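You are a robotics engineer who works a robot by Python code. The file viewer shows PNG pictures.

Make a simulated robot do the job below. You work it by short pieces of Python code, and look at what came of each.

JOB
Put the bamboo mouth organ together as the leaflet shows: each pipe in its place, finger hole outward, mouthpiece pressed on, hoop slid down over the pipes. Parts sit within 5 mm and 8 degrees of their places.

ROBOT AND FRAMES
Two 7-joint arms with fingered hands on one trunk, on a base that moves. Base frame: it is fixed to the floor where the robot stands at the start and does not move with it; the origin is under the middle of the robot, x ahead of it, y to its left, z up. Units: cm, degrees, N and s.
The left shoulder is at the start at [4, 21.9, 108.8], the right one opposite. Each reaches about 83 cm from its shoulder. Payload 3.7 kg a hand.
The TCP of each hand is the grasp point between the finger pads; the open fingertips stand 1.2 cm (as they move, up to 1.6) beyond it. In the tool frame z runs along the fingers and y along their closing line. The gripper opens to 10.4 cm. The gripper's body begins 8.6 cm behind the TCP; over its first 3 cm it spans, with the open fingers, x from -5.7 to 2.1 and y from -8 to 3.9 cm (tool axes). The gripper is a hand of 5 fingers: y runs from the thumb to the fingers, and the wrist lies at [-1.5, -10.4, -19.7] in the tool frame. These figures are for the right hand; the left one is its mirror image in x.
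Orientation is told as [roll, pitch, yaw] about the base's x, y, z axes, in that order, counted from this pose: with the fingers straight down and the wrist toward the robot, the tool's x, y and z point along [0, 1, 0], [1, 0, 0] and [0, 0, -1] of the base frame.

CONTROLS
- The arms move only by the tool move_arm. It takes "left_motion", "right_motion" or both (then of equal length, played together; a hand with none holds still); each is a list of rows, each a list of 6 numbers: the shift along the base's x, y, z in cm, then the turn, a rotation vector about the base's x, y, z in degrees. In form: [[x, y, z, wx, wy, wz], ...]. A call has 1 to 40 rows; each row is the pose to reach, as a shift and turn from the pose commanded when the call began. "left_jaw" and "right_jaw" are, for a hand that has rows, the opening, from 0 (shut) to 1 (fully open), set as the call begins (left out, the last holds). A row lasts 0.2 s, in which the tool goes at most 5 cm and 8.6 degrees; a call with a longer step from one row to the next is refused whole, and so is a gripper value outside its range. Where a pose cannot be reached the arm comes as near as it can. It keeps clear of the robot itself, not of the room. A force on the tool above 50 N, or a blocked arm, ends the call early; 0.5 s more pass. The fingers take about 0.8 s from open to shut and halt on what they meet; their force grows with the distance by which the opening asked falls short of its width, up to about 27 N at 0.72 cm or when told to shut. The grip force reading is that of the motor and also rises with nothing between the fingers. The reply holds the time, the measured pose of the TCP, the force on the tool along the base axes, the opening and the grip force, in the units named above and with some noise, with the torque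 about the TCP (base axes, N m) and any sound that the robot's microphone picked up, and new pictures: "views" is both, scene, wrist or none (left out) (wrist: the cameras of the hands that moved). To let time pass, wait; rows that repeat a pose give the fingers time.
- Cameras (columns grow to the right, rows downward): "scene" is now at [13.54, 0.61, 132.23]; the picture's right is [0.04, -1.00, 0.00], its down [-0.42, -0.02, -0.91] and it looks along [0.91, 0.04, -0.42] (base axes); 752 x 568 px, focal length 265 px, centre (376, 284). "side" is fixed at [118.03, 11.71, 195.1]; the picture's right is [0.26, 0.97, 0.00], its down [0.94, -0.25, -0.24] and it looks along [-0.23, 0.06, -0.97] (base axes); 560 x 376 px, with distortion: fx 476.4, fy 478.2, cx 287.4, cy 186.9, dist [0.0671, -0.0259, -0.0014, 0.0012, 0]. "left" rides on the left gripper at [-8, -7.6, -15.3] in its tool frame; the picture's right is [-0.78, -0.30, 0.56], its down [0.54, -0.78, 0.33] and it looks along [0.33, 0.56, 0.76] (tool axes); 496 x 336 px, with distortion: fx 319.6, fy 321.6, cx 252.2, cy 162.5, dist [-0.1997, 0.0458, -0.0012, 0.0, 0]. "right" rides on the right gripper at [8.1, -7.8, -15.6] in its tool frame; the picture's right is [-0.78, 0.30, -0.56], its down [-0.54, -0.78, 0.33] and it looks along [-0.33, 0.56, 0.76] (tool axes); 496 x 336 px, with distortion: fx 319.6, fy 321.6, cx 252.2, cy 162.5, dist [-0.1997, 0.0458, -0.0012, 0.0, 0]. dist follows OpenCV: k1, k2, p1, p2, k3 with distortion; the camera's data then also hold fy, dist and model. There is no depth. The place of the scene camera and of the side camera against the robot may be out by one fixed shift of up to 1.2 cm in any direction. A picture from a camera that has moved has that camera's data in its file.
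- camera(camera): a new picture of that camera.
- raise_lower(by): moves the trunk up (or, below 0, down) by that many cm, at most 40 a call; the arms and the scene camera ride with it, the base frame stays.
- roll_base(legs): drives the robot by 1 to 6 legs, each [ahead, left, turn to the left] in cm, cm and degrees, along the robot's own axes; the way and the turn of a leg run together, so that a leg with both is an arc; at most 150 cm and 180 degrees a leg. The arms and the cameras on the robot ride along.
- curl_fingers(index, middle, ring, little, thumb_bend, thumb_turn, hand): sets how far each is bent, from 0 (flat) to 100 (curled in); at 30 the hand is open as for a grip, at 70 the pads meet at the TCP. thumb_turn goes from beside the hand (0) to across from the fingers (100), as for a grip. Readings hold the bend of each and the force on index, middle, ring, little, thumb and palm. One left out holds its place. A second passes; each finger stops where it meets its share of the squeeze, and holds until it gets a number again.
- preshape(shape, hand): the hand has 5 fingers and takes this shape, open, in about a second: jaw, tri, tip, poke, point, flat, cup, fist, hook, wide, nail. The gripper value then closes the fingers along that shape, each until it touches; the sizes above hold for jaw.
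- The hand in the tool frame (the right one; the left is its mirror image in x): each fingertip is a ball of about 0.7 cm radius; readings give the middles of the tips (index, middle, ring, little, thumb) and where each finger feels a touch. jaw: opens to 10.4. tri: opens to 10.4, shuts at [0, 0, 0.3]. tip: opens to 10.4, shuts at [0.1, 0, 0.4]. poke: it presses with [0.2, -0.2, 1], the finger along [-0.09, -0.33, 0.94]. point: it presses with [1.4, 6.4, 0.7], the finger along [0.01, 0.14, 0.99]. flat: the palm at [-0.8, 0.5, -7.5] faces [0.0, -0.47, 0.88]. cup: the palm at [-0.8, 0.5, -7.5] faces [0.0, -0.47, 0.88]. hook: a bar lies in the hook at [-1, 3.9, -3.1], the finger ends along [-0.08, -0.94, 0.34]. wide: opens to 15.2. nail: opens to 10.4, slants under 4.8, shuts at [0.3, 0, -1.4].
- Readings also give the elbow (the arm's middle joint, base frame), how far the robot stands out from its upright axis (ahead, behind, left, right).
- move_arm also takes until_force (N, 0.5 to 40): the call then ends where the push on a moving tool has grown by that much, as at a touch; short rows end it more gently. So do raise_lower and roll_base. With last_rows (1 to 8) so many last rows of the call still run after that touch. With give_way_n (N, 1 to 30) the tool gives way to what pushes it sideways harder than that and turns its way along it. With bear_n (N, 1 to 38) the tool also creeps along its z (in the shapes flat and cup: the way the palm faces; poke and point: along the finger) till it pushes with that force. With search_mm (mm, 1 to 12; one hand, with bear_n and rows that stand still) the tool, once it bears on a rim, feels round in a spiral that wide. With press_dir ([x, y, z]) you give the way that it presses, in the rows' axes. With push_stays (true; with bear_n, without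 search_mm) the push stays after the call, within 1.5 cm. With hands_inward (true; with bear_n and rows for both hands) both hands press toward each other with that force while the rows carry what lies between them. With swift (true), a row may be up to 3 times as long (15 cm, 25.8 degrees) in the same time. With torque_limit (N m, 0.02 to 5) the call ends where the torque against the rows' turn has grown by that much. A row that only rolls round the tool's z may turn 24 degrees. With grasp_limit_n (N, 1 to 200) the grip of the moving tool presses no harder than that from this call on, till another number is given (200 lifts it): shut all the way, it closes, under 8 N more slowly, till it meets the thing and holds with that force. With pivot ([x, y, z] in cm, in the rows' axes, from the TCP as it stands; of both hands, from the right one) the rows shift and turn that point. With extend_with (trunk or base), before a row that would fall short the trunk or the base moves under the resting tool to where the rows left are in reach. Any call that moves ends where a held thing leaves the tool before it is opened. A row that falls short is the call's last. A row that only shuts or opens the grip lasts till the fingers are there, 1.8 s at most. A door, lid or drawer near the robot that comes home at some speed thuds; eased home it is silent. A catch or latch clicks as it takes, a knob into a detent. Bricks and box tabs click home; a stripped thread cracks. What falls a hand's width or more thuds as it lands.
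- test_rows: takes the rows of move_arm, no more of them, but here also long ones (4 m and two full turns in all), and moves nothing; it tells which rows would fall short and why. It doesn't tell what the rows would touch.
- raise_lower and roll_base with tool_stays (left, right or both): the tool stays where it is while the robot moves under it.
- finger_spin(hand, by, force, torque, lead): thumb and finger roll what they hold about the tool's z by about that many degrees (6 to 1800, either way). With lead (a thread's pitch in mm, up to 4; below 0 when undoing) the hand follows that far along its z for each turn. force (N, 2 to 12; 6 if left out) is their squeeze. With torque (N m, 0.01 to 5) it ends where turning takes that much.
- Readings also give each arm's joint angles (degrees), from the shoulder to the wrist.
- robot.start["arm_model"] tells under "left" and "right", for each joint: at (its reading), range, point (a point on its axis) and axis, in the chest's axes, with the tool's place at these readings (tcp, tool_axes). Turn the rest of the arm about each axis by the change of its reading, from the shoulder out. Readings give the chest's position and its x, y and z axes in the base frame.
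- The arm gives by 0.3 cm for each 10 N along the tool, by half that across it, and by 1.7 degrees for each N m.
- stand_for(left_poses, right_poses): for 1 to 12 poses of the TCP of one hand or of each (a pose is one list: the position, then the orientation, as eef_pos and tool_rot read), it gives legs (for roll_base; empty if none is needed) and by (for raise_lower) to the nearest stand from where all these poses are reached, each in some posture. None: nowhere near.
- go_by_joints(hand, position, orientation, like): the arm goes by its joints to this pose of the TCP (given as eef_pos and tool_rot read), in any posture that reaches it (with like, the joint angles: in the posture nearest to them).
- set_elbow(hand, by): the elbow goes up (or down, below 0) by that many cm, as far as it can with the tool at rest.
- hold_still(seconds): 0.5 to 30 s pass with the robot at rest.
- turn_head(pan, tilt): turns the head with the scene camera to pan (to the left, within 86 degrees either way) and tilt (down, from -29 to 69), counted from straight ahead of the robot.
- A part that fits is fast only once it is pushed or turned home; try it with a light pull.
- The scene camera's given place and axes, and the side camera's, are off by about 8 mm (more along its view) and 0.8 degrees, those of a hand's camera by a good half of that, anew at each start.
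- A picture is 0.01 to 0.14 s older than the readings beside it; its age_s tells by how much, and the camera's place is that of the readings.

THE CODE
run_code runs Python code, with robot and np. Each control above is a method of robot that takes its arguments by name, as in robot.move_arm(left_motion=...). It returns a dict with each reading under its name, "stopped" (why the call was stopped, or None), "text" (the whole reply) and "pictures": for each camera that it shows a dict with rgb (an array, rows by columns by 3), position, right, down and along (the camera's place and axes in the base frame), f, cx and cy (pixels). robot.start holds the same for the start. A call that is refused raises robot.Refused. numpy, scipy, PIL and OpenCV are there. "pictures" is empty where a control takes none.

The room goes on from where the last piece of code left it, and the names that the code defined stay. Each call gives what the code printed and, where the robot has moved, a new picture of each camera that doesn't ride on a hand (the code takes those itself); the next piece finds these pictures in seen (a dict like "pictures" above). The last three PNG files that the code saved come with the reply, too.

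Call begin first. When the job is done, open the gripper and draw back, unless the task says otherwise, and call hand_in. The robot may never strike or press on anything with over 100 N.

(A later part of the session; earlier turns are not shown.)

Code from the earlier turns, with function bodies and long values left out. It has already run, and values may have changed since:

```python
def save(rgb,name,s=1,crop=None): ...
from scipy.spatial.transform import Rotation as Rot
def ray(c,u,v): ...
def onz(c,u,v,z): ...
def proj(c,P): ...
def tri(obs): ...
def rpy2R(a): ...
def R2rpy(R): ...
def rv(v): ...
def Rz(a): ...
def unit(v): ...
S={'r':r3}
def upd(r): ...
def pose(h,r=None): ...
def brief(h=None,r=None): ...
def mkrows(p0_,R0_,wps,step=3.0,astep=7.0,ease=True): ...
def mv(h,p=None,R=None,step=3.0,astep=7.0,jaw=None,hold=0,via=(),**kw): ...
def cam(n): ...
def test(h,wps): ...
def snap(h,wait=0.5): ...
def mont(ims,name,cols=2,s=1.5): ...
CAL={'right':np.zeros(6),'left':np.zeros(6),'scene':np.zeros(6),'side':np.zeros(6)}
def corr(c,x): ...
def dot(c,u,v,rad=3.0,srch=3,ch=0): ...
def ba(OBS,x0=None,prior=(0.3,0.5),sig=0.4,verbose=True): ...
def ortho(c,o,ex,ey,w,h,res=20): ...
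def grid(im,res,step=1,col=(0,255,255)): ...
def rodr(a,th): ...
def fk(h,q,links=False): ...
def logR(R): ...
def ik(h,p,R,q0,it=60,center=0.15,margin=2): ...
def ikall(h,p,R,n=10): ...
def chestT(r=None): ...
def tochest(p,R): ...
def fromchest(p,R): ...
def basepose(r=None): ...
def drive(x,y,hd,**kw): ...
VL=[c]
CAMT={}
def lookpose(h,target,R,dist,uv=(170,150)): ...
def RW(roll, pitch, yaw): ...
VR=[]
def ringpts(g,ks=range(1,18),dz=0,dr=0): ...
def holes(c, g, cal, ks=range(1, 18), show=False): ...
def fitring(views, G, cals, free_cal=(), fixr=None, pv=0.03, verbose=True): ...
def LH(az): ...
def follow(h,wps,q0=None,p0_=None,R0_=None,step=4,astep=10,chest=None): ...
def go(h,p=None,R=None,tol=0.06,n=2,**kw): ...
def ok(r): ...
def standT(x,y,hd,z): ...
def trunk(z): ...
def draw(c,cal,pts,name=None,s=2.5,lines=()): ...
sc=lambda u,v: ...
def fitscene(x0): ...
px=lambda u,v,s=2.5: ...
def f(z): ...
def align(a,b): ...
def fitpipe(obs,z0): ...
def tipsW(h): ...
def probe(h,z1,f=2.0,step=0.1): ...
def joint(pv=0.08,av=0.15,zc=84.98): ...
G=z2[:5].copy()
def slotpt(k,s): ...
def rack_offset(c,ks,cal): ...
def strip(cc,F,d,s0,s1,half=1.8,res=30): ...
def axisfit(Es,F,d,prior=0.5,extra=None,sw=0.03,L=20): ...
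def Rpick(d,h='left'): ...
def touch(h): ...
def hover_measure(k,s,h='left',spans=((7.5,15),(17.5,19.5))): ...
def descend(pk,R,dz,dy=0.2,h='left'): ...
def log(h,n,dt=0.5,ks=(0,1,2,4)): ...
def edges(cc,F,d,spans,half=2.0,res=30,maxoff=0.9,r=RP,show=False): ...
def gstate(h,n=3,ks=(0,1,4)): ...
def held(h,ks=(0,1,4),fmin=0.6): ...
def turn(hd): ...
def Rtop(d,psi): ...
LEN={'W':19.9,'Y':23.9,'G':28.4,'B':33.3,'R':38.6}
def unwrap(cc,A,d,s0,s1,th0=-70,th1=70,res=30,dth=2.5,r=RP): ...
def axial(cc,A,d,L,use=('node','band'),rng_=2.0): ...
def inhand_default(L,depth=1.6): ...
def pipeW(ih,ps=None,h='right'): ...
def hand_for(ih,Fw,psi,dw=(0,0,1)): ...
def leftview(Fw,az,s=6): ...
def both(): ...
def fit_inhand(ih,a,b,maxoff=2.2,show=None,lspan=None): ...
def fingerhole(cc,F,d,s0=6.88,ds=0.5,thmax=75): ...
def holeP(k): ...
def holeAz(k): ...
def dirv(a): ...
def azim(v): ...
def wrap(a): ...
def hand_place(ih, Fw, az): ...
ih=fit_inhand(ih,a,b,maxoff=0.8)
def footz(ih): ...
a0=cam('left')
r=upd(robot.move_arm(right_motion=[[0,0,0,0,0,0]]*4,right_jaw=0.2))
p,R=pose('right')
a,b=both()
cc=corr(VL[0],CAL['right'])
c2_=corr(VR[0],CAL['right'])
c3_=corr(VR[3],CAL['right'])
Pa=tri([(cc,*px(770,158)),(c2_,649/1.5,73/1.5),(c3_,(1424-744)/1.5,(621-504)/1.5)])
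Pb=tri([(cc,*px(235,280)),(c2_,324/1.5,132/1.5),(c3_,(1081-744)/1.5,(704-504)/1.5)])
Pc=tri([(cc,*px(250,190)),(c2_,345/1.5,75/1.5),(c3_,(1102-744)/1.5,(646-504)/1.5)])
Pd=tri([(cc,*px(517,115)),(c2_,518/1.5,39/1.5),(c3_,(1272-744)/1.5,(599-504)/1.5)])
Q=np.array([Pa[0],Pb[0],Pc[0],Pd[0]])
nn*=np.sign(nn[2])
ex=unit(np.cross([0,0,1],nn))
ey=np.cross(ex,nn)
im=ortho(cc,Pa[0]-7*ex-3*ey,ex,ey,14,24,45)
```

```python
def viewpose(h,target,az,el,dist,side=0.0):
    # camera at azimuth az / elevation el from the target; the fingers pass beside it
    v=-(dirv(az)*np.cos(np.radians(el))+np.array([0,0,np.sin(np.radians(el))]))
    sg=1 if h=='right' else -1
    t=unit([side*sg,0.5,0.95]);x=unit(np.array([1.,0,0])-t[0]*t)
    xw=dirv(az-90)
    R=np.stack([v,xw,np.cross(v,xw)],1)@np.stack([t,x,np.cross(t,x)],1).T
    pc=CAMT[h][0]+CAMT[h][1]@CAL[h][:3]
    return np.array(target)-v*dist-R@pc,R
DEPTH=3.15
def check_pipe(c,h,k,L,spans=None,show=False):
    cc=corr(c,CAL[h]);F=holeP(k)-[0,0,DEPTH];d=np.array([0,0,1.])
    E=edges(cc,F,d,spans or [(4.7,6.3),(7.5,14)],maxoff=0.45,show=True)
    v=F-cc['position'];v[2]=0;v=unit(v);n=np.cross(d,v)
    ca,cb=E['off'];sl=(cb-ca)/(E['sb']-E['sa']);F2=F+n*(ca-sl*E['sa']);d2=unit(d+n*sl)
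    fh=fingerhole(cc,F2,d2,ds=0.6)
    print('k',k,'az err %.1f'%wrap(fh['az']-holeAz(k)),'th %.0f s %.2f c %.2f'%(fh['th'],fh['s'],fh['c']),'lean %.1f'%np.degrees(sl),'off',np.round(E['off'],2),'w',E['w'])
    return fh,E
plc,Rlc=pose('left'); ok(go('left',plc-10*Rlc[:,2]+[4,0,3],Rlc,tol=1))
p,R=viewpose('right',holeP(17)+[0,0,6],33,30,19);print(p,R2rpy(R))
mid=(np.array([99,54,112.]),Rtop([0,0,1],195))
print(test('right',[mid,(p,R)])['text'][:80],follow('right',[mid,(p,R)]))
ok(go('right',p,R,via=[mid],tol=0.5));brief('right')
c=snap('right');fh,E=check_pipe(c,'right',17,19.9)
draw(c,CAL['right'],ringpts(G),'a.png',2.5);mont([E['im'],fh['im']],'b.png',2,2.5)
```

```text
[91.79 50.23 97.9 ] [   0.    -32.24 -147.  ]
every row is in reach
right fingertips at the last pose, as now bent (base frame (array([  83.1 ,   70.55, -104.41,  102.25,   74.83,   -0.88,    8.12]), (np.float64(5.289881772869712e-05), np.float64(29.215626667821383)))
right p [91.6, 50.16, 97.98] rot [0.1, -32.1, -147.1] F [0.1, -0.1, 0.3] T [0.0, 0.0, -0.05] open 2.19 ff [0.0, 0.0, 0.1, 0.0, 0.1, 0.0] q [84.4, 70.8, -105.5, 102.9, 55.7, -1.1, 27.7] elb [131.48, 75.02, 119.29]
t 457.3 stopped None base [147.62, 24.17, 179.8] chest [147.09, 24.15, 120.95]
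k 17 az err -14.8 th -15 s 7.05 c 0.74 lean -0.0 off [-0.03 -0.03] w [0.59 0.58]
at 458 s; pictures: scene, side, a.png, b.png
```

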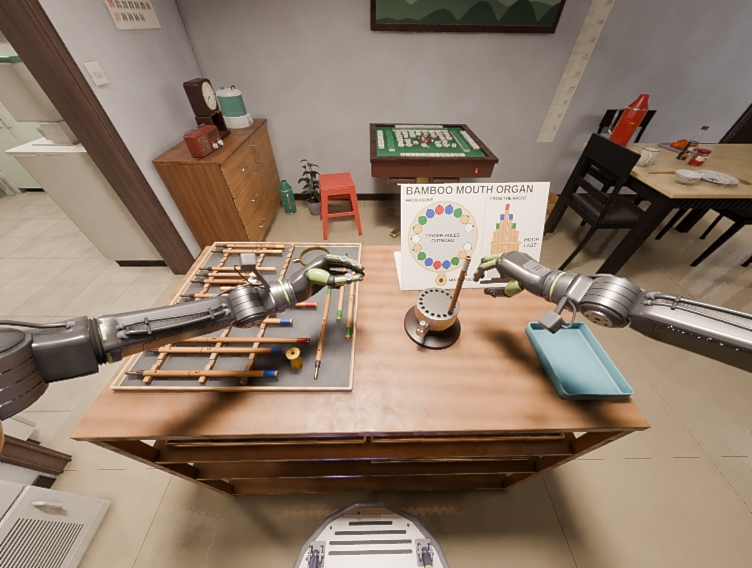

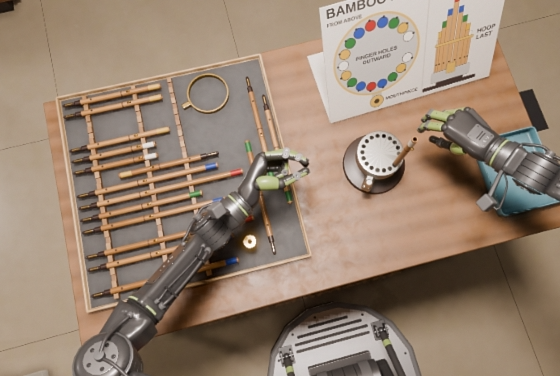

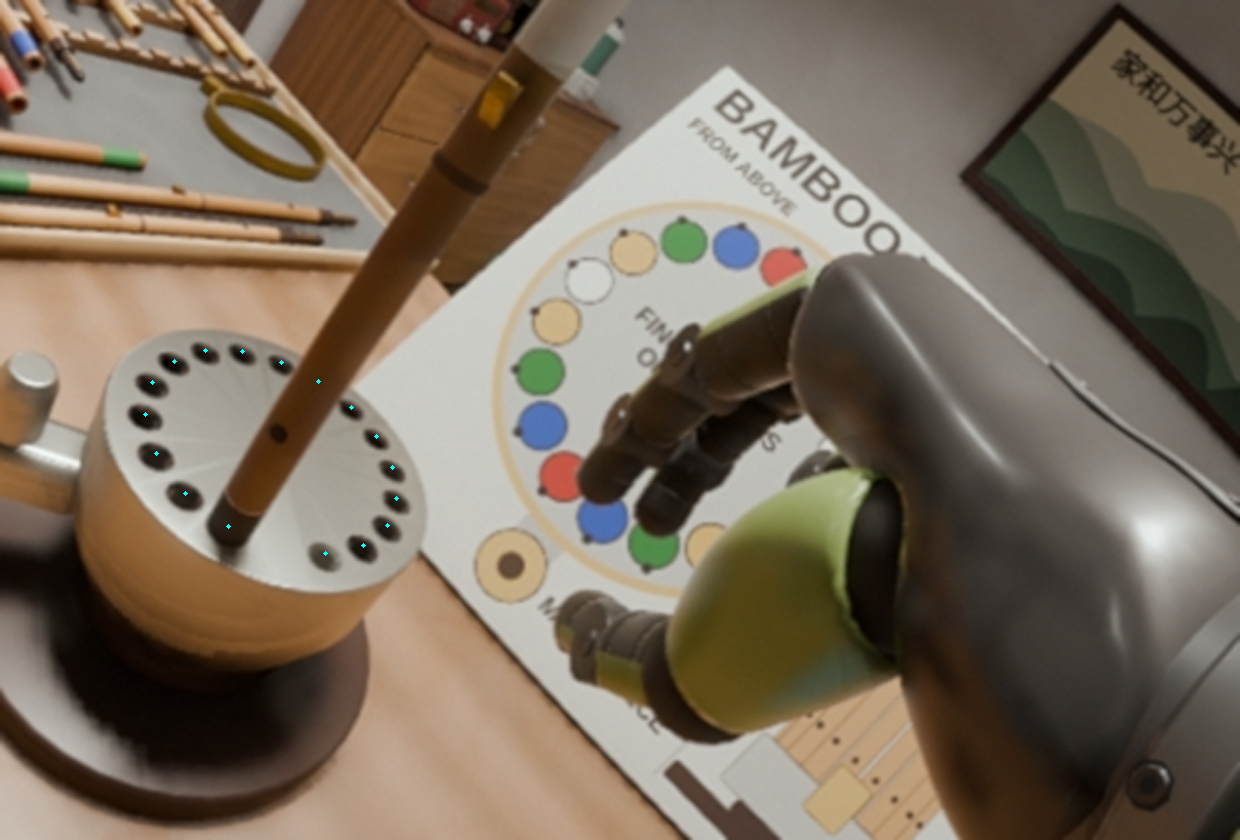

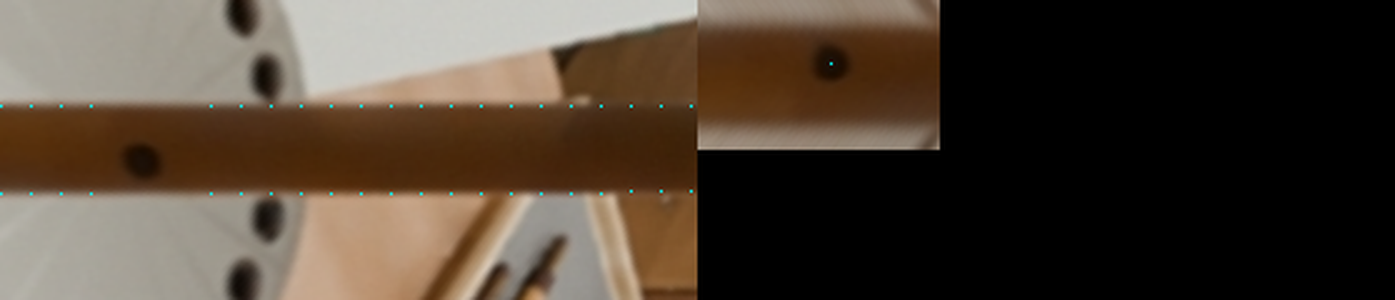

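```python
top17=holeP(17)+[0,0,19.9-DEPTH]
Rr=Rtop([0,0,1],200)
ok(go('right',top17+[0,0,2.5],Rr,via=[(np.array([97,54,113.]),Rtop([0,0,1],200)),(top17+[0,0,4.5],Rr)],tol=0.2,jaw=0.2))
pl,Rl=viewpose('left',holeP(17)+[0,0,7],15,25,20);print(pl,R2rpy(Rl))
midl=(np.array([101,25,104.]),rv(Rot.from_matrix(Rl@pose('left')[1].T).as_rotvec(degrees=True)*0.7)@pose('left')[1])
print(test('left',[midl,(pl,Rl)])['text'][:200],follow('left',[midl,(pl,Rl)]))
```

```text
[98.39 35.32 99.36] [   0.    -37.24 -165.  ]
every row is in reach
left fingertips at the last pose, as now bent (base frame): [[97.3, 35.8, 99.7], [97.7, 34.2, 99.7], [102.7, 33.9, 103.5], [103.5, 33.0, 104.0], [98.8, 35.4, 98.7]] (array([  48.77,  -12.02,  -76.72,   89.45,  -31.49, -108.37,   76.47]), (np.float64(5.855352419192706e-06), np.float64(6.518647075021136)))
at 461 s; pictures: scene, side
```

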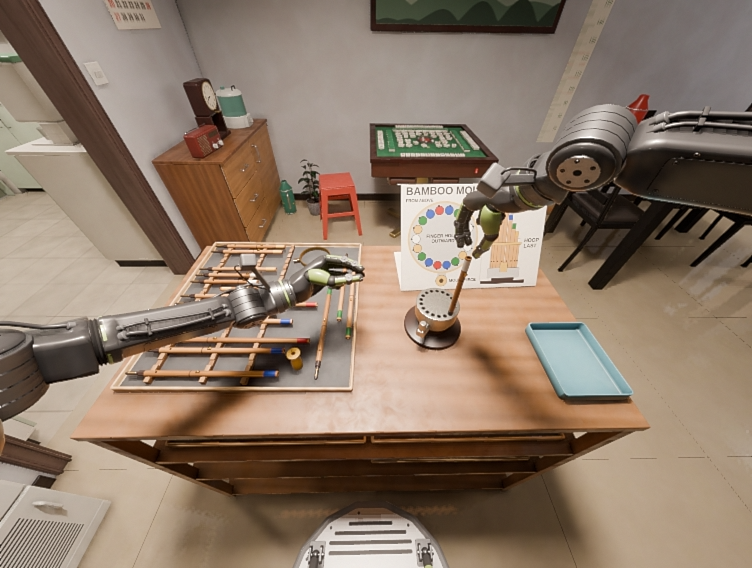

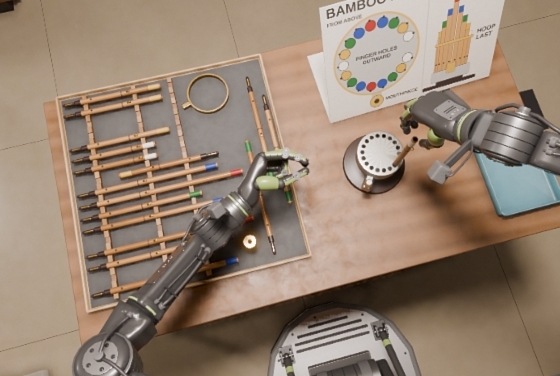

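```python
pl,Rl=viewpose('left',holeP(17)+[0,0,7],8,25,20)
ok(go('left',pl,Rl,via=[midl],tol=0.5)); brief('left')
def meas(k=17,h='left',L=19.9,n=1):
    c=snap(h);fh,E=check_pipe(c,h,k,L);S['c']=c;return wrap(fh['az']-holeAz(k))
meas();meas()
def tipoff(h='right'):
    return np.array([0.0,-0.05,0.35])
gp=top17+[0,0,-1.6]
ok(go('right',gp-Rr@tipoff(),Rr,step=0.8,tol=0.05)); meas()
r=upd(robot.move_arm(right_motion=[[0,0,0,0,0,0]]*6,right_jaw=0.0,grasp_limit_n=4)); log('right',1,ks=(0,1,4)); e=meas(); log('right',1,ks=(0,1,4)); e=meas()
draw(S['c'],CAL['left'],[],'a.png',2)
```

```text
left p [97.62, 35.01, 99.33] rot [-0.2, -37.2, -171.9] F [-0.7, 0.9, 0.6] T [0.01, 0.01, -0.03] open 0.26 ff [0.1, 0.1, 0.1, 0.1, 0.1, 0.0] q [63.2, -4.9, -89.5, 95.2, -11.6, -107.5, 90.0] elb [115.35, 6.99, 107.21]
t 466.3 stopped None base [147.62, 24.16, 179.8] chest [147.12, 24.14, 121.37]
k 17 az err -14.7 th 10 s 7.01 c 0.74 lean 0.1 off [0.06 0.08] w [0.59 0.59]
k 17 az err -15.2 th 10 s 7.02 c 0.75 lean 0.1 off [0.05 0.07] w [0.59 0.6 ]
k 17 az err -15.1 th 10 s 7.02 c 0.73 lean 0.1 off [0.06 0.07] w [0.59 0.6 ]
472.9 ff [2.4, 3.1, 0.0, 0.0, 4.3, 0.0] b [70, 67, 100, 100, 68, 100] tips [[0.63, 0.4], [1.01, 0.42], [-1.12, 0.33]] touch [[0.43, 0.38, 0.34], [-0.6, 0.61, 0.5], [-0.02, -0.53, 0.28]] g 4.2 o 0.29
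k 17 az err -17.8 th 7 s 7.17 c 0.72 lean 0.1 off [0.06 0.07] w [0.59 0.59]
473.9 ff [2.4, 3.1, 0.1, 0.0, 4.3, 0.1] b [70, 67, 100, 100, 68, 100] tips [[0.63, 0.4], [1.01, 0.42], [-1.12, 0.33]] touch [[0.41, 0.45, 0.43], [-0.59, 0.62, 0.4], [0.0, -0.54, 0.28]] g 3.6 o 0.29
k 17 az err -18.2 th 7 s 7.17 c 0.74 lean 0.1 off [0.07 0.09] w [0.58 0.59]
at 474 s; pictures: scene, side, a.png
```

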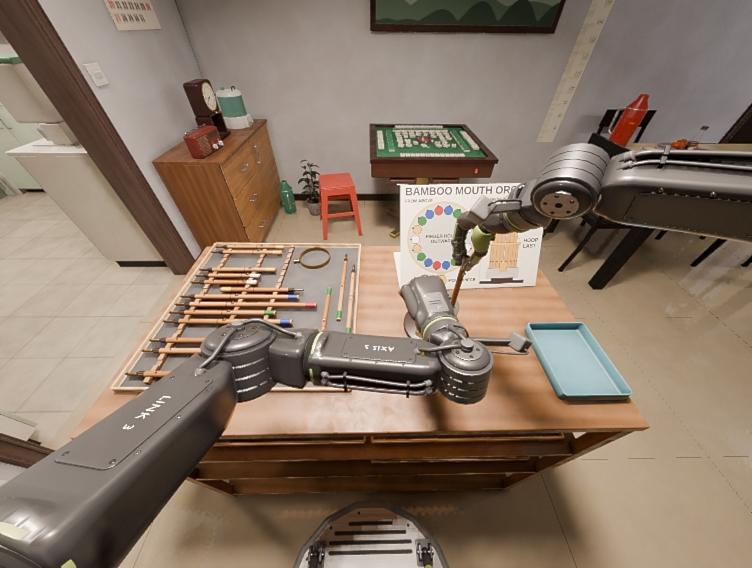

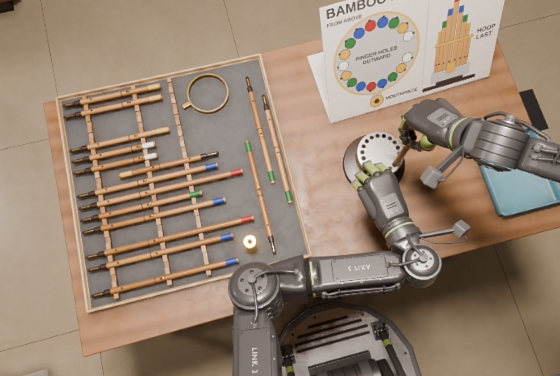

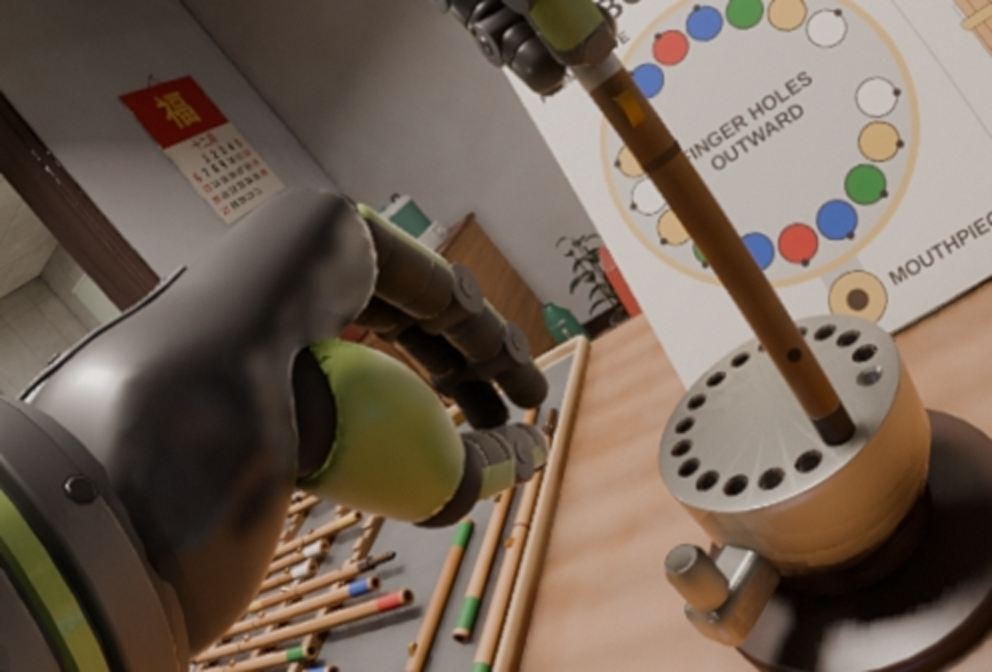

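```python
def twist(h,deg,axis_pt):
    p,R=pose(h);Rt=Rz(deg);c_=np.array([axis_pt[0],axis_pt[1],p[2]])
    return mv(h,c_+Rt@(p-c_),Rt@R,astep=3,hold=1)
twist('right',-e,top17); e=meas(); log('right',1,ks=(0,1,4))
if abs(e)>1.5: twist('right',-e,top17); e=meas()
r=upd(robot.move_arm(right_motion=[[0,0,0,0,0,0]]*4,right_jaw=0.18)); e=meas()
# repeatability of grip and release
for lim in (4,8):
    r=upd(robot.move_arm(right_motion=[[0,0,0,0,0,0]]*7,right_jaw=0.0,grasp_limit_n=lim)); log('right',1,ks=(0,1,4)); e=meas()
    if abs(e)>1.5: twist('right',-e,top17); e=meas()
    r=upd(robot.move_arm(right_motion=[[0,0,0,0,0,0]]*4,right_jaw=0.18)); e=meas()
```

```text
k 17 az err -5.1 th 19 s 7.10 c 0.76 lean 0.5 off [0.09 0.16] w [0.59 0.59]
477.8 ff [1.6, 3.4, 0.1, 0.0, 5.0, 0.0] b [70, 68, 100, 100, 68, 100] tips [[0.63, 0.4], [1.01, 0.42], [-1.01, 0.31]] touch [[0.42, 0.47, 0.42], [-0.61, 0.56, 0.39], [-0.02, -0.52, 0.31]] g 4.0 o 0.31
k 17 az err -0.4 th 24 s 7.10 c 0.80 lean 0.3 off [0.07 0.12] w [0.59 0.59]
k 17 az err -0.9 th 24 s 7.02 c 0.78 lean 0.1 off [0.07 0.08] w [0.6 0.6]
483.7 ff [1.6, 2.5, 0.1, 0.0, 3.6, 0.0] b [70, 68, 99, 100, 69, 100] tips [[0.72, 0.36], [1.1, 0.46], [-1.05, 0.29]] touch [[0.45, 0.48, 0.44], [-0.45, 0.56, 0.41], [-0.16, -0.53, 0.28]] g 3.1 o 0.33
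k 17 az err -1.2 th 23 s 7.10 c 0.76 lean 0.6 off [0.09 0.19] w [0.59 0.59]
k 17 az err -0.3 th 24 s 7.03 c 0.77 lean 0.1 off [0.07 0.08] w [0.6 0.6]
489.3 ff [3.1, 4.0, 0.1, 0.0, 7.5, 0.0] b [69, 68, 100, 100, 68, 100] tips [[0.9, 0.41], [0.86, 0.37], [-1.02, 0.28]] touch [[0.52, 0.48, 0.41], [-0.55, 0.62, 0.35], [0.02, -0.37, 0.35]] g 8.2 o 0.42
k 17 az err 1.4 th 26 s 7.11 c 0.82 lean 0.7 off [0.08 0.2 ] w [0.59 0.59]
k 17 az err 2.7 th 27 s 7.03 c 0.79 lean 0.1 off [0.06 0.08] w [0.59 0.6 ]
at 492 s; pictures: scene, side
```

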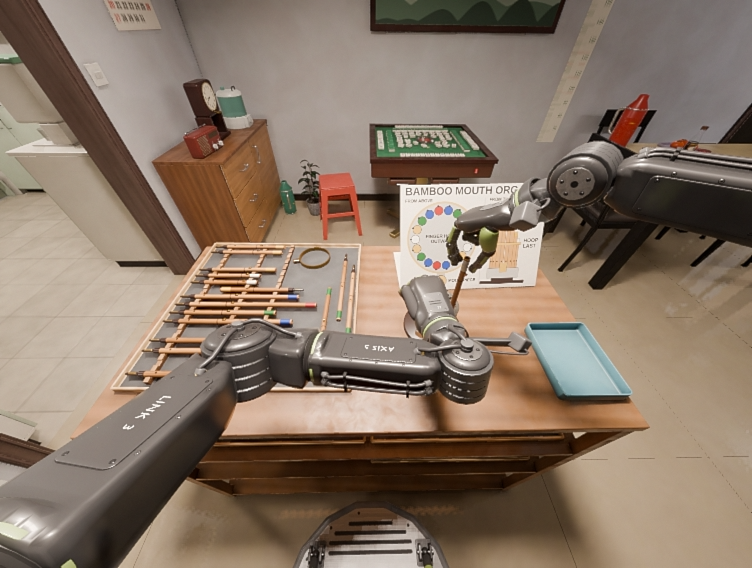

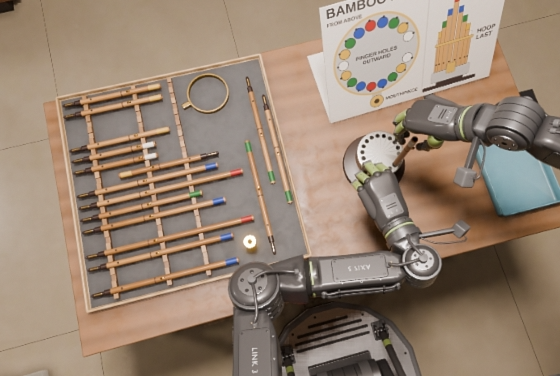

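```python
r=upd(robot.move_arm(right_motion=[[0,0,0,0,0,0]]*7,right_jaw=0.0,grasp_limit_n=4)); e=meas()
if abs(e)>1.2: twist('right',-e*1.2,top17); e=meas()
r=upd(robot.move_arm(right_motion=[[0,0,0,0,0,0]]*4,right_jaw=0.18))
p,R=pose('right'); ok(mv('right',p+[0,0,4],R,step=1)); e=meas()
PLACED={17:'W'}
def hd(): return azim(chestT()[1][:,0])
def cf(x,y,z):
    o,A=chestT();v=o+Rz(hd())@np.array([x,y,0.]);v[2]=z;return v
def ztop(): return max([G[2]]+[G[2]-DEPTH+LEN[c_] for c_ in PLACED.values()])
def park_right():
    p,R=pose('right');z=max(p[2],ztop()+3.5)
    via=[(np.array([p[0],p[1],z]),R)] if z>p[2]+0.3 else []
    tgt=cf(33,-40,S['r']['chest position'][2]-2)
    m=(p+tgt)/2;m[2]=max(z,m[2]);Rt=Rtop([0,0,1],hd()+10)
    via.append((m,rv(Rot.from_matrix(Rt@R.T).as_rotvec(degrees=True)/2)@R))
    ok(go('right',tgt,Rt,via=via,tol=1,step=3.5))
def home_left():
    ok(go('left',cf(50,28,105),Rtop([0,0,1],hd()),tol=1,step=3.5))
park_right()
p,R=pose('left'); ok(go('left',p+[4,-8,4],R,tol=1)); home_left(); brief()
```

```text
k 17 az err 2.2 th 27 s 7.11 c 0.78 lean 0.7 off [0.08 0.19] w [0.59 0.59]
k 17 az err 0.2 th 24 s 7.10 c 0.78 lean 0.7 off [0.08 0.19] w [0.59 0.59]
k 17 az err 2.1 th 27 s 7.03 c 0.78 lean 0.1 off [0.07 0.08] w [0.59 0.59]
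left p [97.23, -3.87, 104.85] rot [0.2, -0.4, 179.8] F [0.9, 0.0, -0.9] T [0.01, 0.01, -0.02] open 0.26 ff [0.1, 0.0, 0.0, 0.0, 0.0, 0.0] q [52.5, 53.5, -34.0, 114.6, 52.0, -92.4, 39.4] elb [126.46, -22.96, 110.53]
right p [114.25, 64.44, 118.83] rot [0.3, -0.2, -170.0] F [0.0, 0.4, 0.2] T [0.02, 0.03, 0.0] open 2.01 ff [0.1, 0.0, 0.0, 0.1, 0.0, 0.0] q [142.8, 96.8, -99.3, 120.5, 97.5, -94.0, 16.5] elb [144.33, 77.61, 119.52]
t 508.1 stopped None base [147.62, 24.16, 179.8] chest [147.33, 24.04, 121.13]
at 508 s; pictures: scene, side
```

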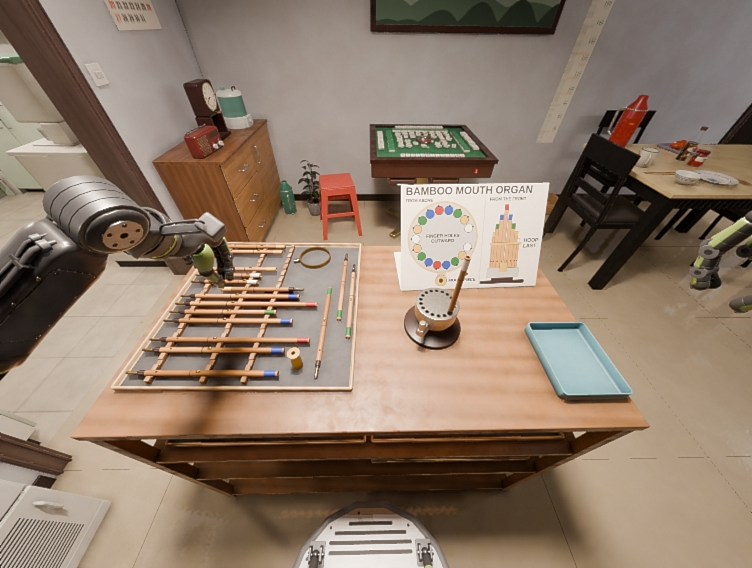

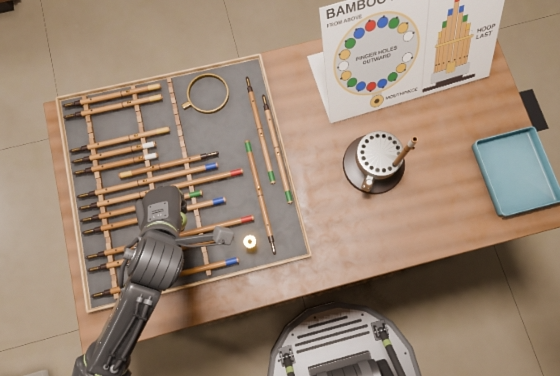

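```python
ZP=84.2
d0=unit([0.015,1,0])
def hover_line(F,d,s,L,h='left',z=None,maxoff=0.6,spans=None):
    c=snap(h);cc=corr(c,CAL[h])
    spans=spans or [(s+2.2,min(s+9,L-0.5))]
    E=edges(cc,F,d,spans,maxoff=maxoff,show=True)
    z=F[2] if z is None else z
    pl=lambda P:E['cam']+(P-E['cam'])*(z-E['cam'][2])/(P[2]-E['cam'][2])
    A,B=pl(E['Pa']),pl(E['Pb']);dn=unit(B-A);F2=A+dn*((F-A)@dn)
    o=axial(cc,F2,dn,L,use=('node','band') if s<13 else ('band',),rng_=0.8)
    print('hover: lateral',np.round(E['off'],2),'w',E['w'],'axial',round(o[0],2),o[2])
    return F2+o[0]*dn,dn,E,c
def grip_report(h):
    a,T,ft=gstate(h,3);return a,T,ft
def pick(F,d,s,L,h='left',dz=0.37,dy=0.05,jaw=0.16,usedir=False,spans=None,tilt=0):
    R=Rpick(d,h);pk=F+s*d
    if tilt: R=R@rv([tilt,0,0])
    ok(go(h,pk+[0,0,3.2],R,jaw=jaw,via=[(pk+[2,0,9],R)],tol=0.1))
    F2,d2,E,c=hover_line(F,d,s,L,h,spans=spans)
    sm=(E['sa']+E['sb'])/2
    if usedir: d=d2;F=F2;R=Rpick(d,h)@rv([tilt,0,0])
    else: F=F2+sm*d2-sm*d
    pk=F+s*d
    pt=pk-R[:,2]*dz+R[:,1]*dy
    ok(go(h,pt-1.6*R[:,2],R,tol=0.06))
    r=mv(h,pt,R,step=0.3,until_force=3,hold=1)
    if r['stopped']: raise RuntimeError('touch on the way down')
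    go(h,pt,R,tol=0.04,n=3)
    print('at',pose(h)[0]-pt,S['r'][h+'_finger forces'],S['r'][h+'_opening'])
    upd(robot.move_arm(**{h+'_motion':[[0,0,0,0,0,0]]*3,h+'_jaw':0.085},grasp_limit_n=7))
    grip_report(h)
    if not held(h): raise RuntimeError('no grip')
    p,R=pose(h);ok(mv(h,p+[0,0,0.5],R,step=0.25))
    upd(robot.hold_still(seconds=2.5));grip_report(h)
    if not held(h): raise RuntimeError('lost grip')
    c=snap(h);p,R=pose(h);sg=1 if h=='left' else -1
    il=dict(L=L,F=np.array([sg*s,0.02,0.32]),d=np.array([-sg*1.,0,0]),s=s)
    Fw,dw=pipeW(il,h=h);E2=edges(corr(c,CAL[h]),Fw,dw,[(s+1.8,min(s+9,L-0.5))],maxoff=0.5,show=True)
    at=E2['off'][0]-(E2['off'][1]-E2['off'][0])*(E2['sa']-s)/(E2['sb']-E2['sa'])
    print('in hand: off at grip %.2f'%at,np.round(E2['off'],2))
    mont([draw(c,CAL[h],[],None,1.6),E['im'],E2['im']],'a.png',2,1)
    return il
def pickstand(x=149,y=-2,h=145):
    b=basepose()
    if abs(wrap(b[2]-180))<5: drive(x,y,b[2]); turn(h)
    else: drive(x,y,h)
    print(basepose())
pickstand(); upd(robot.turn_head(pan=20,tilt=45))
il=pick(slotpt(4,0),d0,12,LEN['Y'])
```

```text
[148.72  -1.88 144.9 ]
hover: lateral [-0.07 -0.05] w [0.63 0.65] axial -0.14 {'node': -0.14, 'band': -0.05}
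at [-0.12 -0.06 -0.12] [0.0, 0.0, 0.0, 0.0, 1.6, 0.0] 1.73
529.2 z 84.48 F [ 0.93  0.08 -0.13] ff [1.8, 2.5, 0.0, 0.1, 5.5, 0.1] tipz [0.33 0.38 0.28] tipy [ 1.07  1.02 -1.22] touchz [0.28 0.28 0.3 ] ang [ -6. -13.   3.] o 1.2
534.1 z 84.96 F [ 0.07  0.07 -0.22] ff [2.0, 3.0, 0.0, 0.0, 5.1, 0.0] tipz [0.27 0.44 0.27] tipy [ 1.19  1.05 -1.19] touchz [0.3  0.41 0.22] ang [ 3. -5. -5.] o 1.14
in hand: off at grip 0.33 [0.35 0.45]
at 535 s; pictures: scene, side, a.png
```

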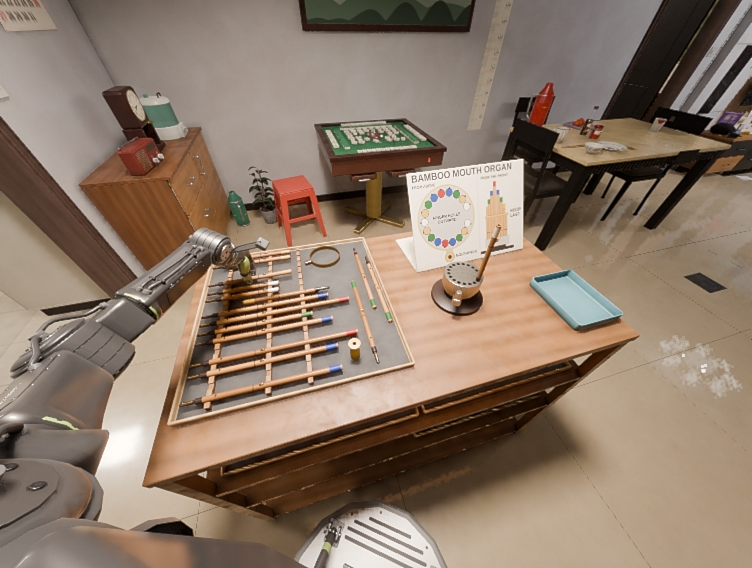

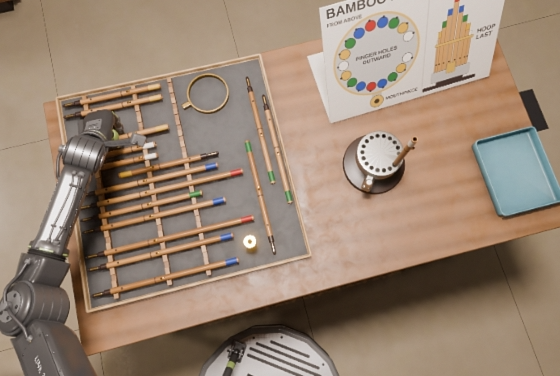

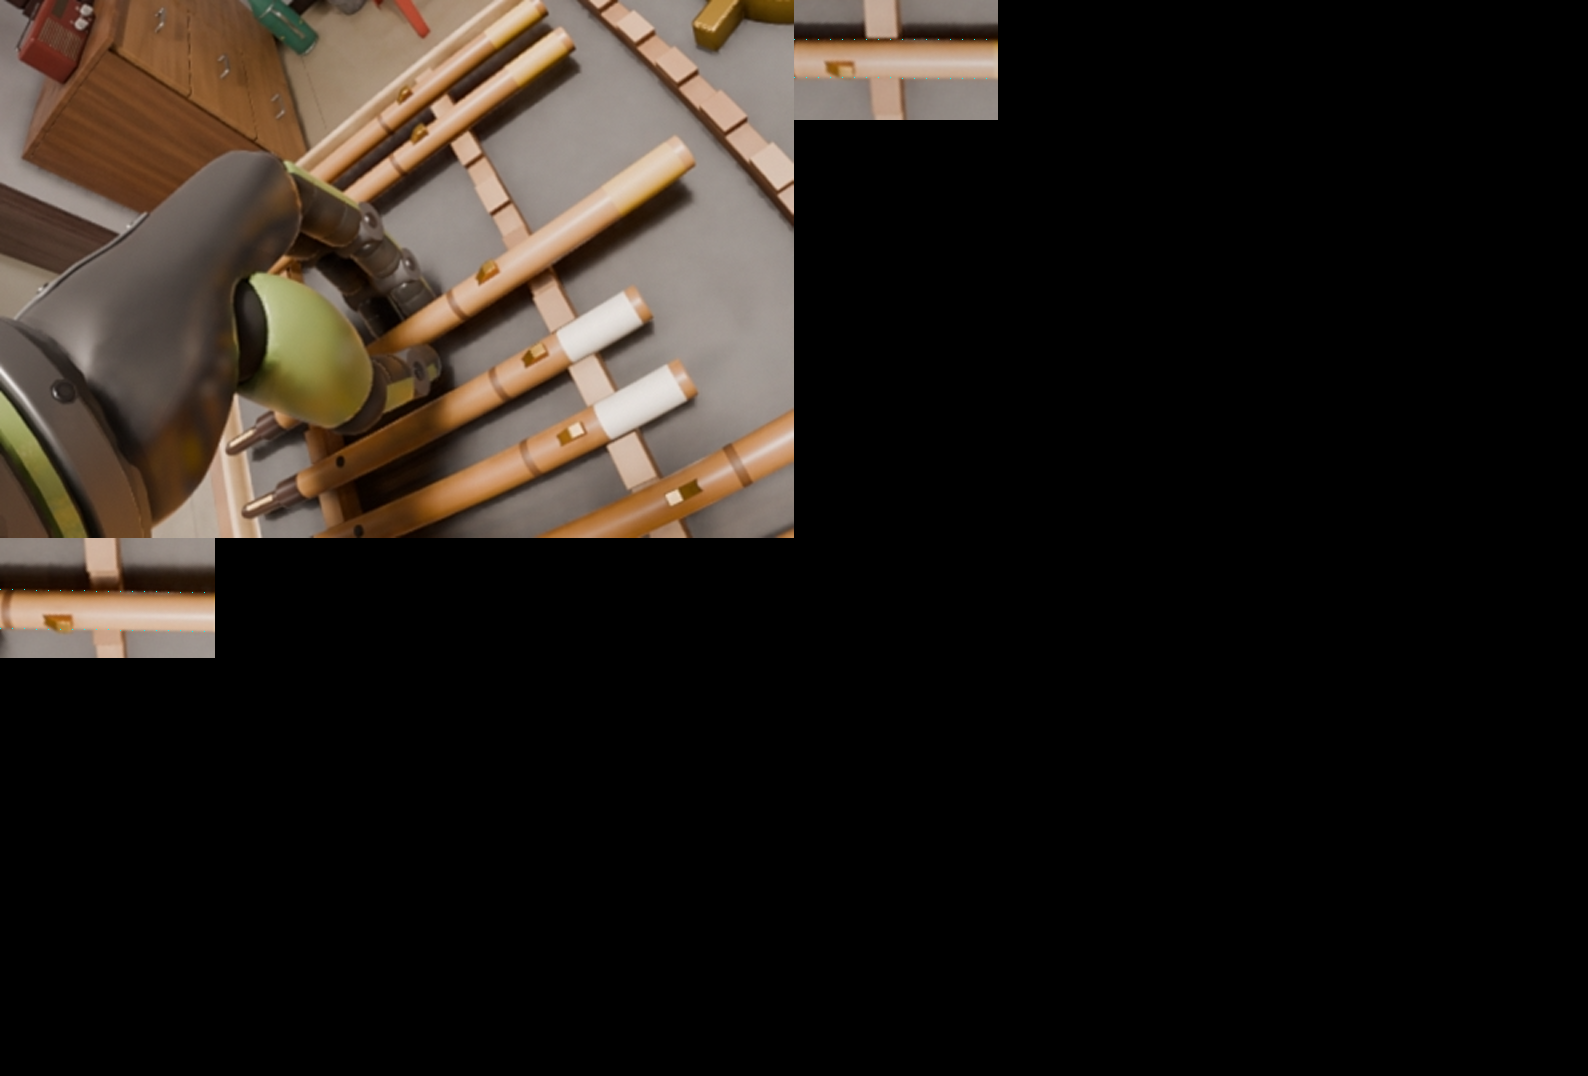

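```python
def carry(il,az_c,spot=(48,8),footz=92.5):
    p,R=pose('left')
    ok(mv('left',p+[0,0,3.5],R,step=0.8)); 
    up=p+[5,2,17]
    tgt=cf(spot[0],spot[1],footz+il['s']);Rt=LH(az_c+hd())
    m=(up+tgt)/2;m[2]=max(m[2],tgt[2]+1,103)
    Rm=rv(Rot.from_matrix(LH(90+hd())@R.T).as_rotvec(degrees=True)*0.55)@R
    wps=[(up,R),(m,Rm),(tgt+[0,0,1],LH(min(az_c,105)+hd())),(tgt,Rt)]
    t=test('left',wps)['text'].split('\n')[0]
    if not t.startswith('every'): raise RuntimeError(t)
    ok(mv('left',tgt,Rt,via=wps[:-1],step=2.2,astep=5.5))
    gstate('left',1);print(S['r']['left_elbow'],S['r']['left_joint angles'])
    if not held('left'): raise RuntimeError('lost grip')
def prehand(il,psi_c,up=4.5):
    L=il['L'];F,d=pipeW(il,h='left');Rr=Rtop(d,hd()+psi_c);pre=F+(L+up)*d
    p,R=pose('right');m=(p+pre)/2;m[2]=max(pre[2]+1,p[2],ztop()+4)
    Rm=rv(Rot.from_matrix(Rr@R.T).as_rotvec(degrees=True)/2)@R
    t=test('right',[(m,Rm),(pre,Rr),(F+(L-1.2)*d,Rr)])['text'].split('\n')[0]
    if not t.startswith('every'): raise RuntimeError(t)
    ok(go('right',pre,Rr,via=[(m,Rm)],jaw=0.3,step=2.2,astep=4.5,tol=0.3))
    return measure_left_held(il)
def measure_left_held(il):
    L=il['L'];s=il['s'];a,b=both();F,d=pipeW(il,a['tcp'],'left');ca=corr(a,CAL['left']);cb=corr(b,CAL['right'])
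    gp=F+s*d+a['tcp'][1]@np.array([0,0.15,-0.07])
    def extra(A,dd):
        v=gp-A;return (v-(v@dd)*dd)/0.2
    for mo in (1.2,0.4):
        El=edges(ca,F,d,[(s+1.8,min(L-0.5,s+14))],maxoff=mo,show=True)
        Er=edges(cb,F,d,[(max(s+2,L-12),L-1.0)],maxoff=mo,show=True)
        F,d,e=axisfit([El,Er],F,d,prior=2,extra=extra,sw=0.1,L=L)
        o=axial(ca,F,d,L,use=('node','band') if s<13 else ('band',),rng_=1.2);F=F+o[0]*d
    p,R=a['tcp'];print('top in left tool',R.T@(F+L*d-p),'res',np.round(e,1),'ax',o[2],El['w'],Er['w'])
    mont([draw(a,CAL['left'],[F+s_*d for s_ in (14.3,L)],None,1.6),draw(b,CAL['right'],[F+s_*d for s_ in (14.3,L)],None,1.6)],'a.png',2,1)
    return F,d
carry(il,120)
F,d=prehand(il,-39); brief('right')
```

```text
544.0 z 104.69 F [ 0.17 -0.14 -0.25] ff [1.8, 3.5, 0.1, 0.0, 5.5, 0.1] tipz [0.27 0.37 0.27] tipy [ 1.19  1.15 -1.19] touchz [0.29 0.3  0.14] ang [  2.  -7. -12.] o 1.19
[130.09, -21.87, 89.52] [-3.6, 9.5, -10.0, 126.9, 23.4, -32.1, 78.5]
top in left tool [-12.02   0.13  -0.03] res [ 0.3 -0.  -0.  -0.2  0.  -0.4 -0.5  1.8 -0. ] ax {'node': 0.0, 'band': 0.09} [0.64 0.63] [0.59 0.6 ]
right p [105.07, 19.28, 121.18] rot [0.3, 0.3, 106.2] F [0.8, 0.0, 0.4] T [0.04, 0.01, 0.01] open 3.21 ff [0.0, 0.0, 0.1, 0.1, 0.0, 0.0] q [126.2, -8.8, -99.1, 67.8, 93.7, -103.9, 108.1] elb [133.91, 27.05, 139.46]
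t 551.8 stopped None base [148.72, -1.88, 144.9] chest [148.57, -2.1, 121.18]
at 552 s; pictures: scene, side, a.png
```

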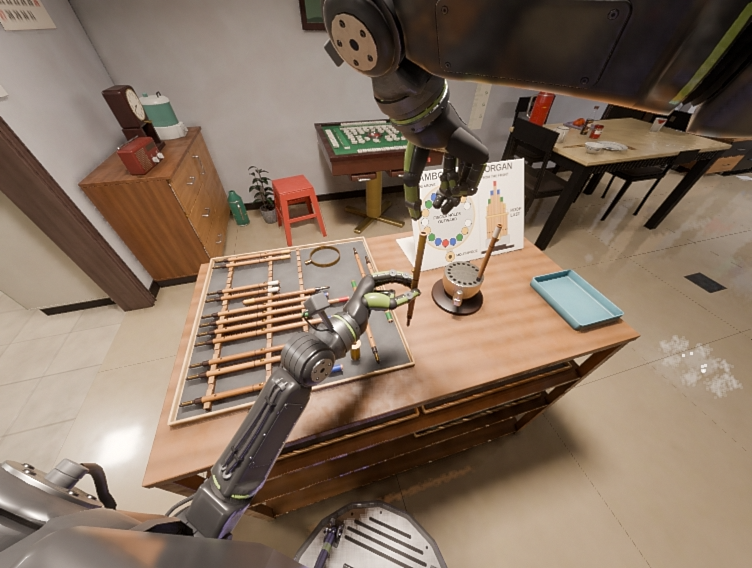

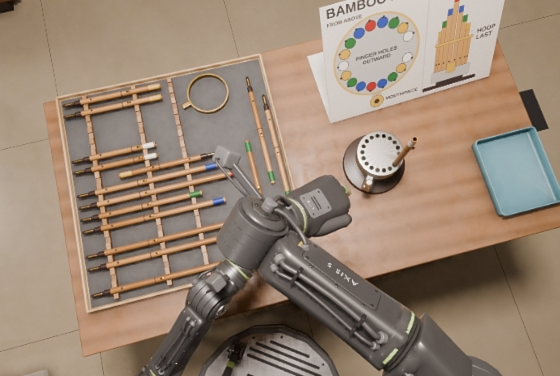

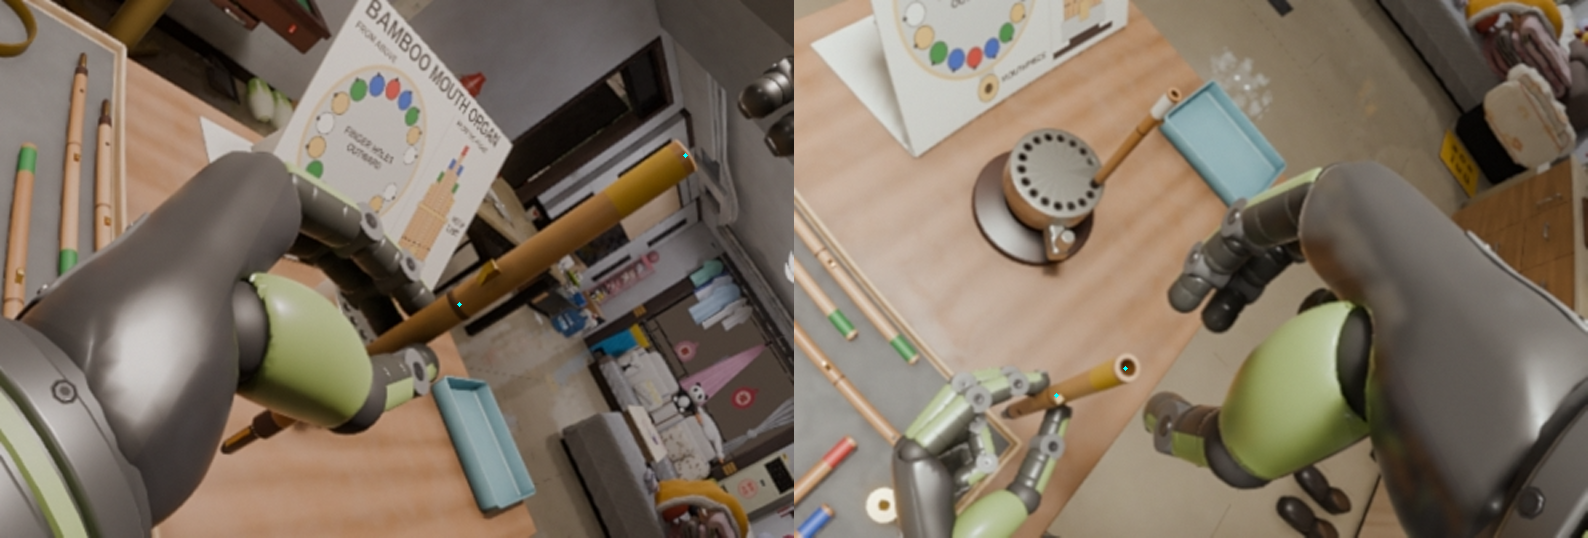

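```python
def handover(F,d,L,psi_c,depth=1.6):
    Rr=Rtop(d,hd()+psi_c);gp=F+(L-depth)*d-Rr@np.array([0.08,0.08,0.35])
    ok(go('right',gp+3*d,Rr,step=1.5,tol=0.1))
    r=mv('right',gp,Rr,step=0.6,until_force=3,hold=1)
    if r['stopped']: raise RuntimeError('touch')
    go('right',gp,Rr,tol=0.06,n=1)
    upd(robot.move_arm(right_motion=[[0,0,0,0,0,0]]*4,right_jaw=0.0,grasp_limit_n=6)); log('right',1,ks=(0,1,4))
    ff=S['r']['right_finger forces']
    if not(ff[4]>2 and ff[0]+ff[1]>2 and min(ff[:2])>0.3):
        log('right',2,ks=(0,1,4));ff=S['r']['right_finger forces']
        if not(ff[4]>2 and ff[0]+ff[1]>2 and min(ff[:2])>0.3): raise RuntimeError('right grip poor')
    upd(robot.move_arm(left_motion=[[0,0,0,0,0,0]]*3,left_jaw=0.33))
    upd(robot.move_arm(right_motion=[[0,0,0,0,0,0]]*3,right_jaw=0.0,grasp_limit_n=11))
    pl,Rl=pose('left')
    ok(mv('left',pl-8*Rl[:,2],Rl,step=1.5)); log('right',1,ks=(0,1,4))
    if not held('right'): raise RuntimeError('right grip lost')
    ih=inhand_default(L,depth);return ih
def insertstand(x=147,y=24):
    turn(180);drive(x,y,180);print(basepose());log('right',1,ks=(0,1,4))
ih=handover(F,d,LEN['Y'],-39)
insertstand()
a,b=both();F,d=pipeW(ih,b['tcp'])
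mont([draw(a,CAL['left'],[F+s_*d for s_ in (0,4.3,14.3)],None,1.6),draw(b,CAL['right'],[F+s_*d for s_ in (0,4.3,14.3)],None,1.6)],'a.png',2,1);brief()
```

```text
559.8 ff [3.0, 2.8, 0.1, 0.1, 4.3, 0.0] b [70, 70, 100, 100, 64, 100] tips [[0.62, 0.39], [0.57, 0.27], [-1.41, 0.28]] touch [[0.52, 0.22, 0.39], [-0.34, 0.27, 0.45], [0.09, -0.77, 0.28]] g 5.9 o 0.66
565.2 ff [5.5, 6.6, 0.1, 0.0, 8.6, 0.1] b [70, 70, 100, 100, 65, 100] tips [[0.58, 0.37], [0.56, 0.27], [-1.27, 0.14]] touch [[0.51, 0.36, 0.29], [-0.46, 0.34, 0.41], [0.11, -0.65, 0.17]] g 10.6 o 0.55
[146.91  24.4  179.8 ]
570.1 ff [7.4, 8.3, 0.1, 0.0, 8.4, 0.0] b [70, 70, 100, 100, 65, 100] tips [[0.65, 0.4], [0.57, 0.41], [-1.13, 0.23]] touch [[0.47, 0.4, 0.4], [-0.49, 0.37, 0.36], [0.02, -0.66, 0.22]] g 10.9 o 0.45
left p [102.72, 9.78, 104.77] rot [-89.8, -0.1, -150.2] F [0.3, 0.7, -0.6] T [0.03, -0.01, 0.01] open 3.63 ff [0.0, 0.0, 0.1, 0.0, 0.0, 0.0] q [-13.8, 23.8, -1.6, 133.3, 34.4, -25.7, 81.5] elb [148.1, -10.37, 92.44]
right p [98.72, 16.42, 115.4] rot [-0.2, 0.8, 140.7] F [-0.7, 0.2, 0.9] T [-0.01, -0.01, -0.01] open 0.45 ff [7.4, 8.2, 0.0, 0.0, 8.4, 0.0] q [117.1, -8.8, -96.7, 71.7, 86.1, -104.9, 113.7] elb [115.24, 39.73, 134.92]
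t 570.6 stopped None base [146.91, 24.4, 179.8] chest [146.77, 24.35, 121.07]
at 571 s; pictures: scene, side, a.png
```

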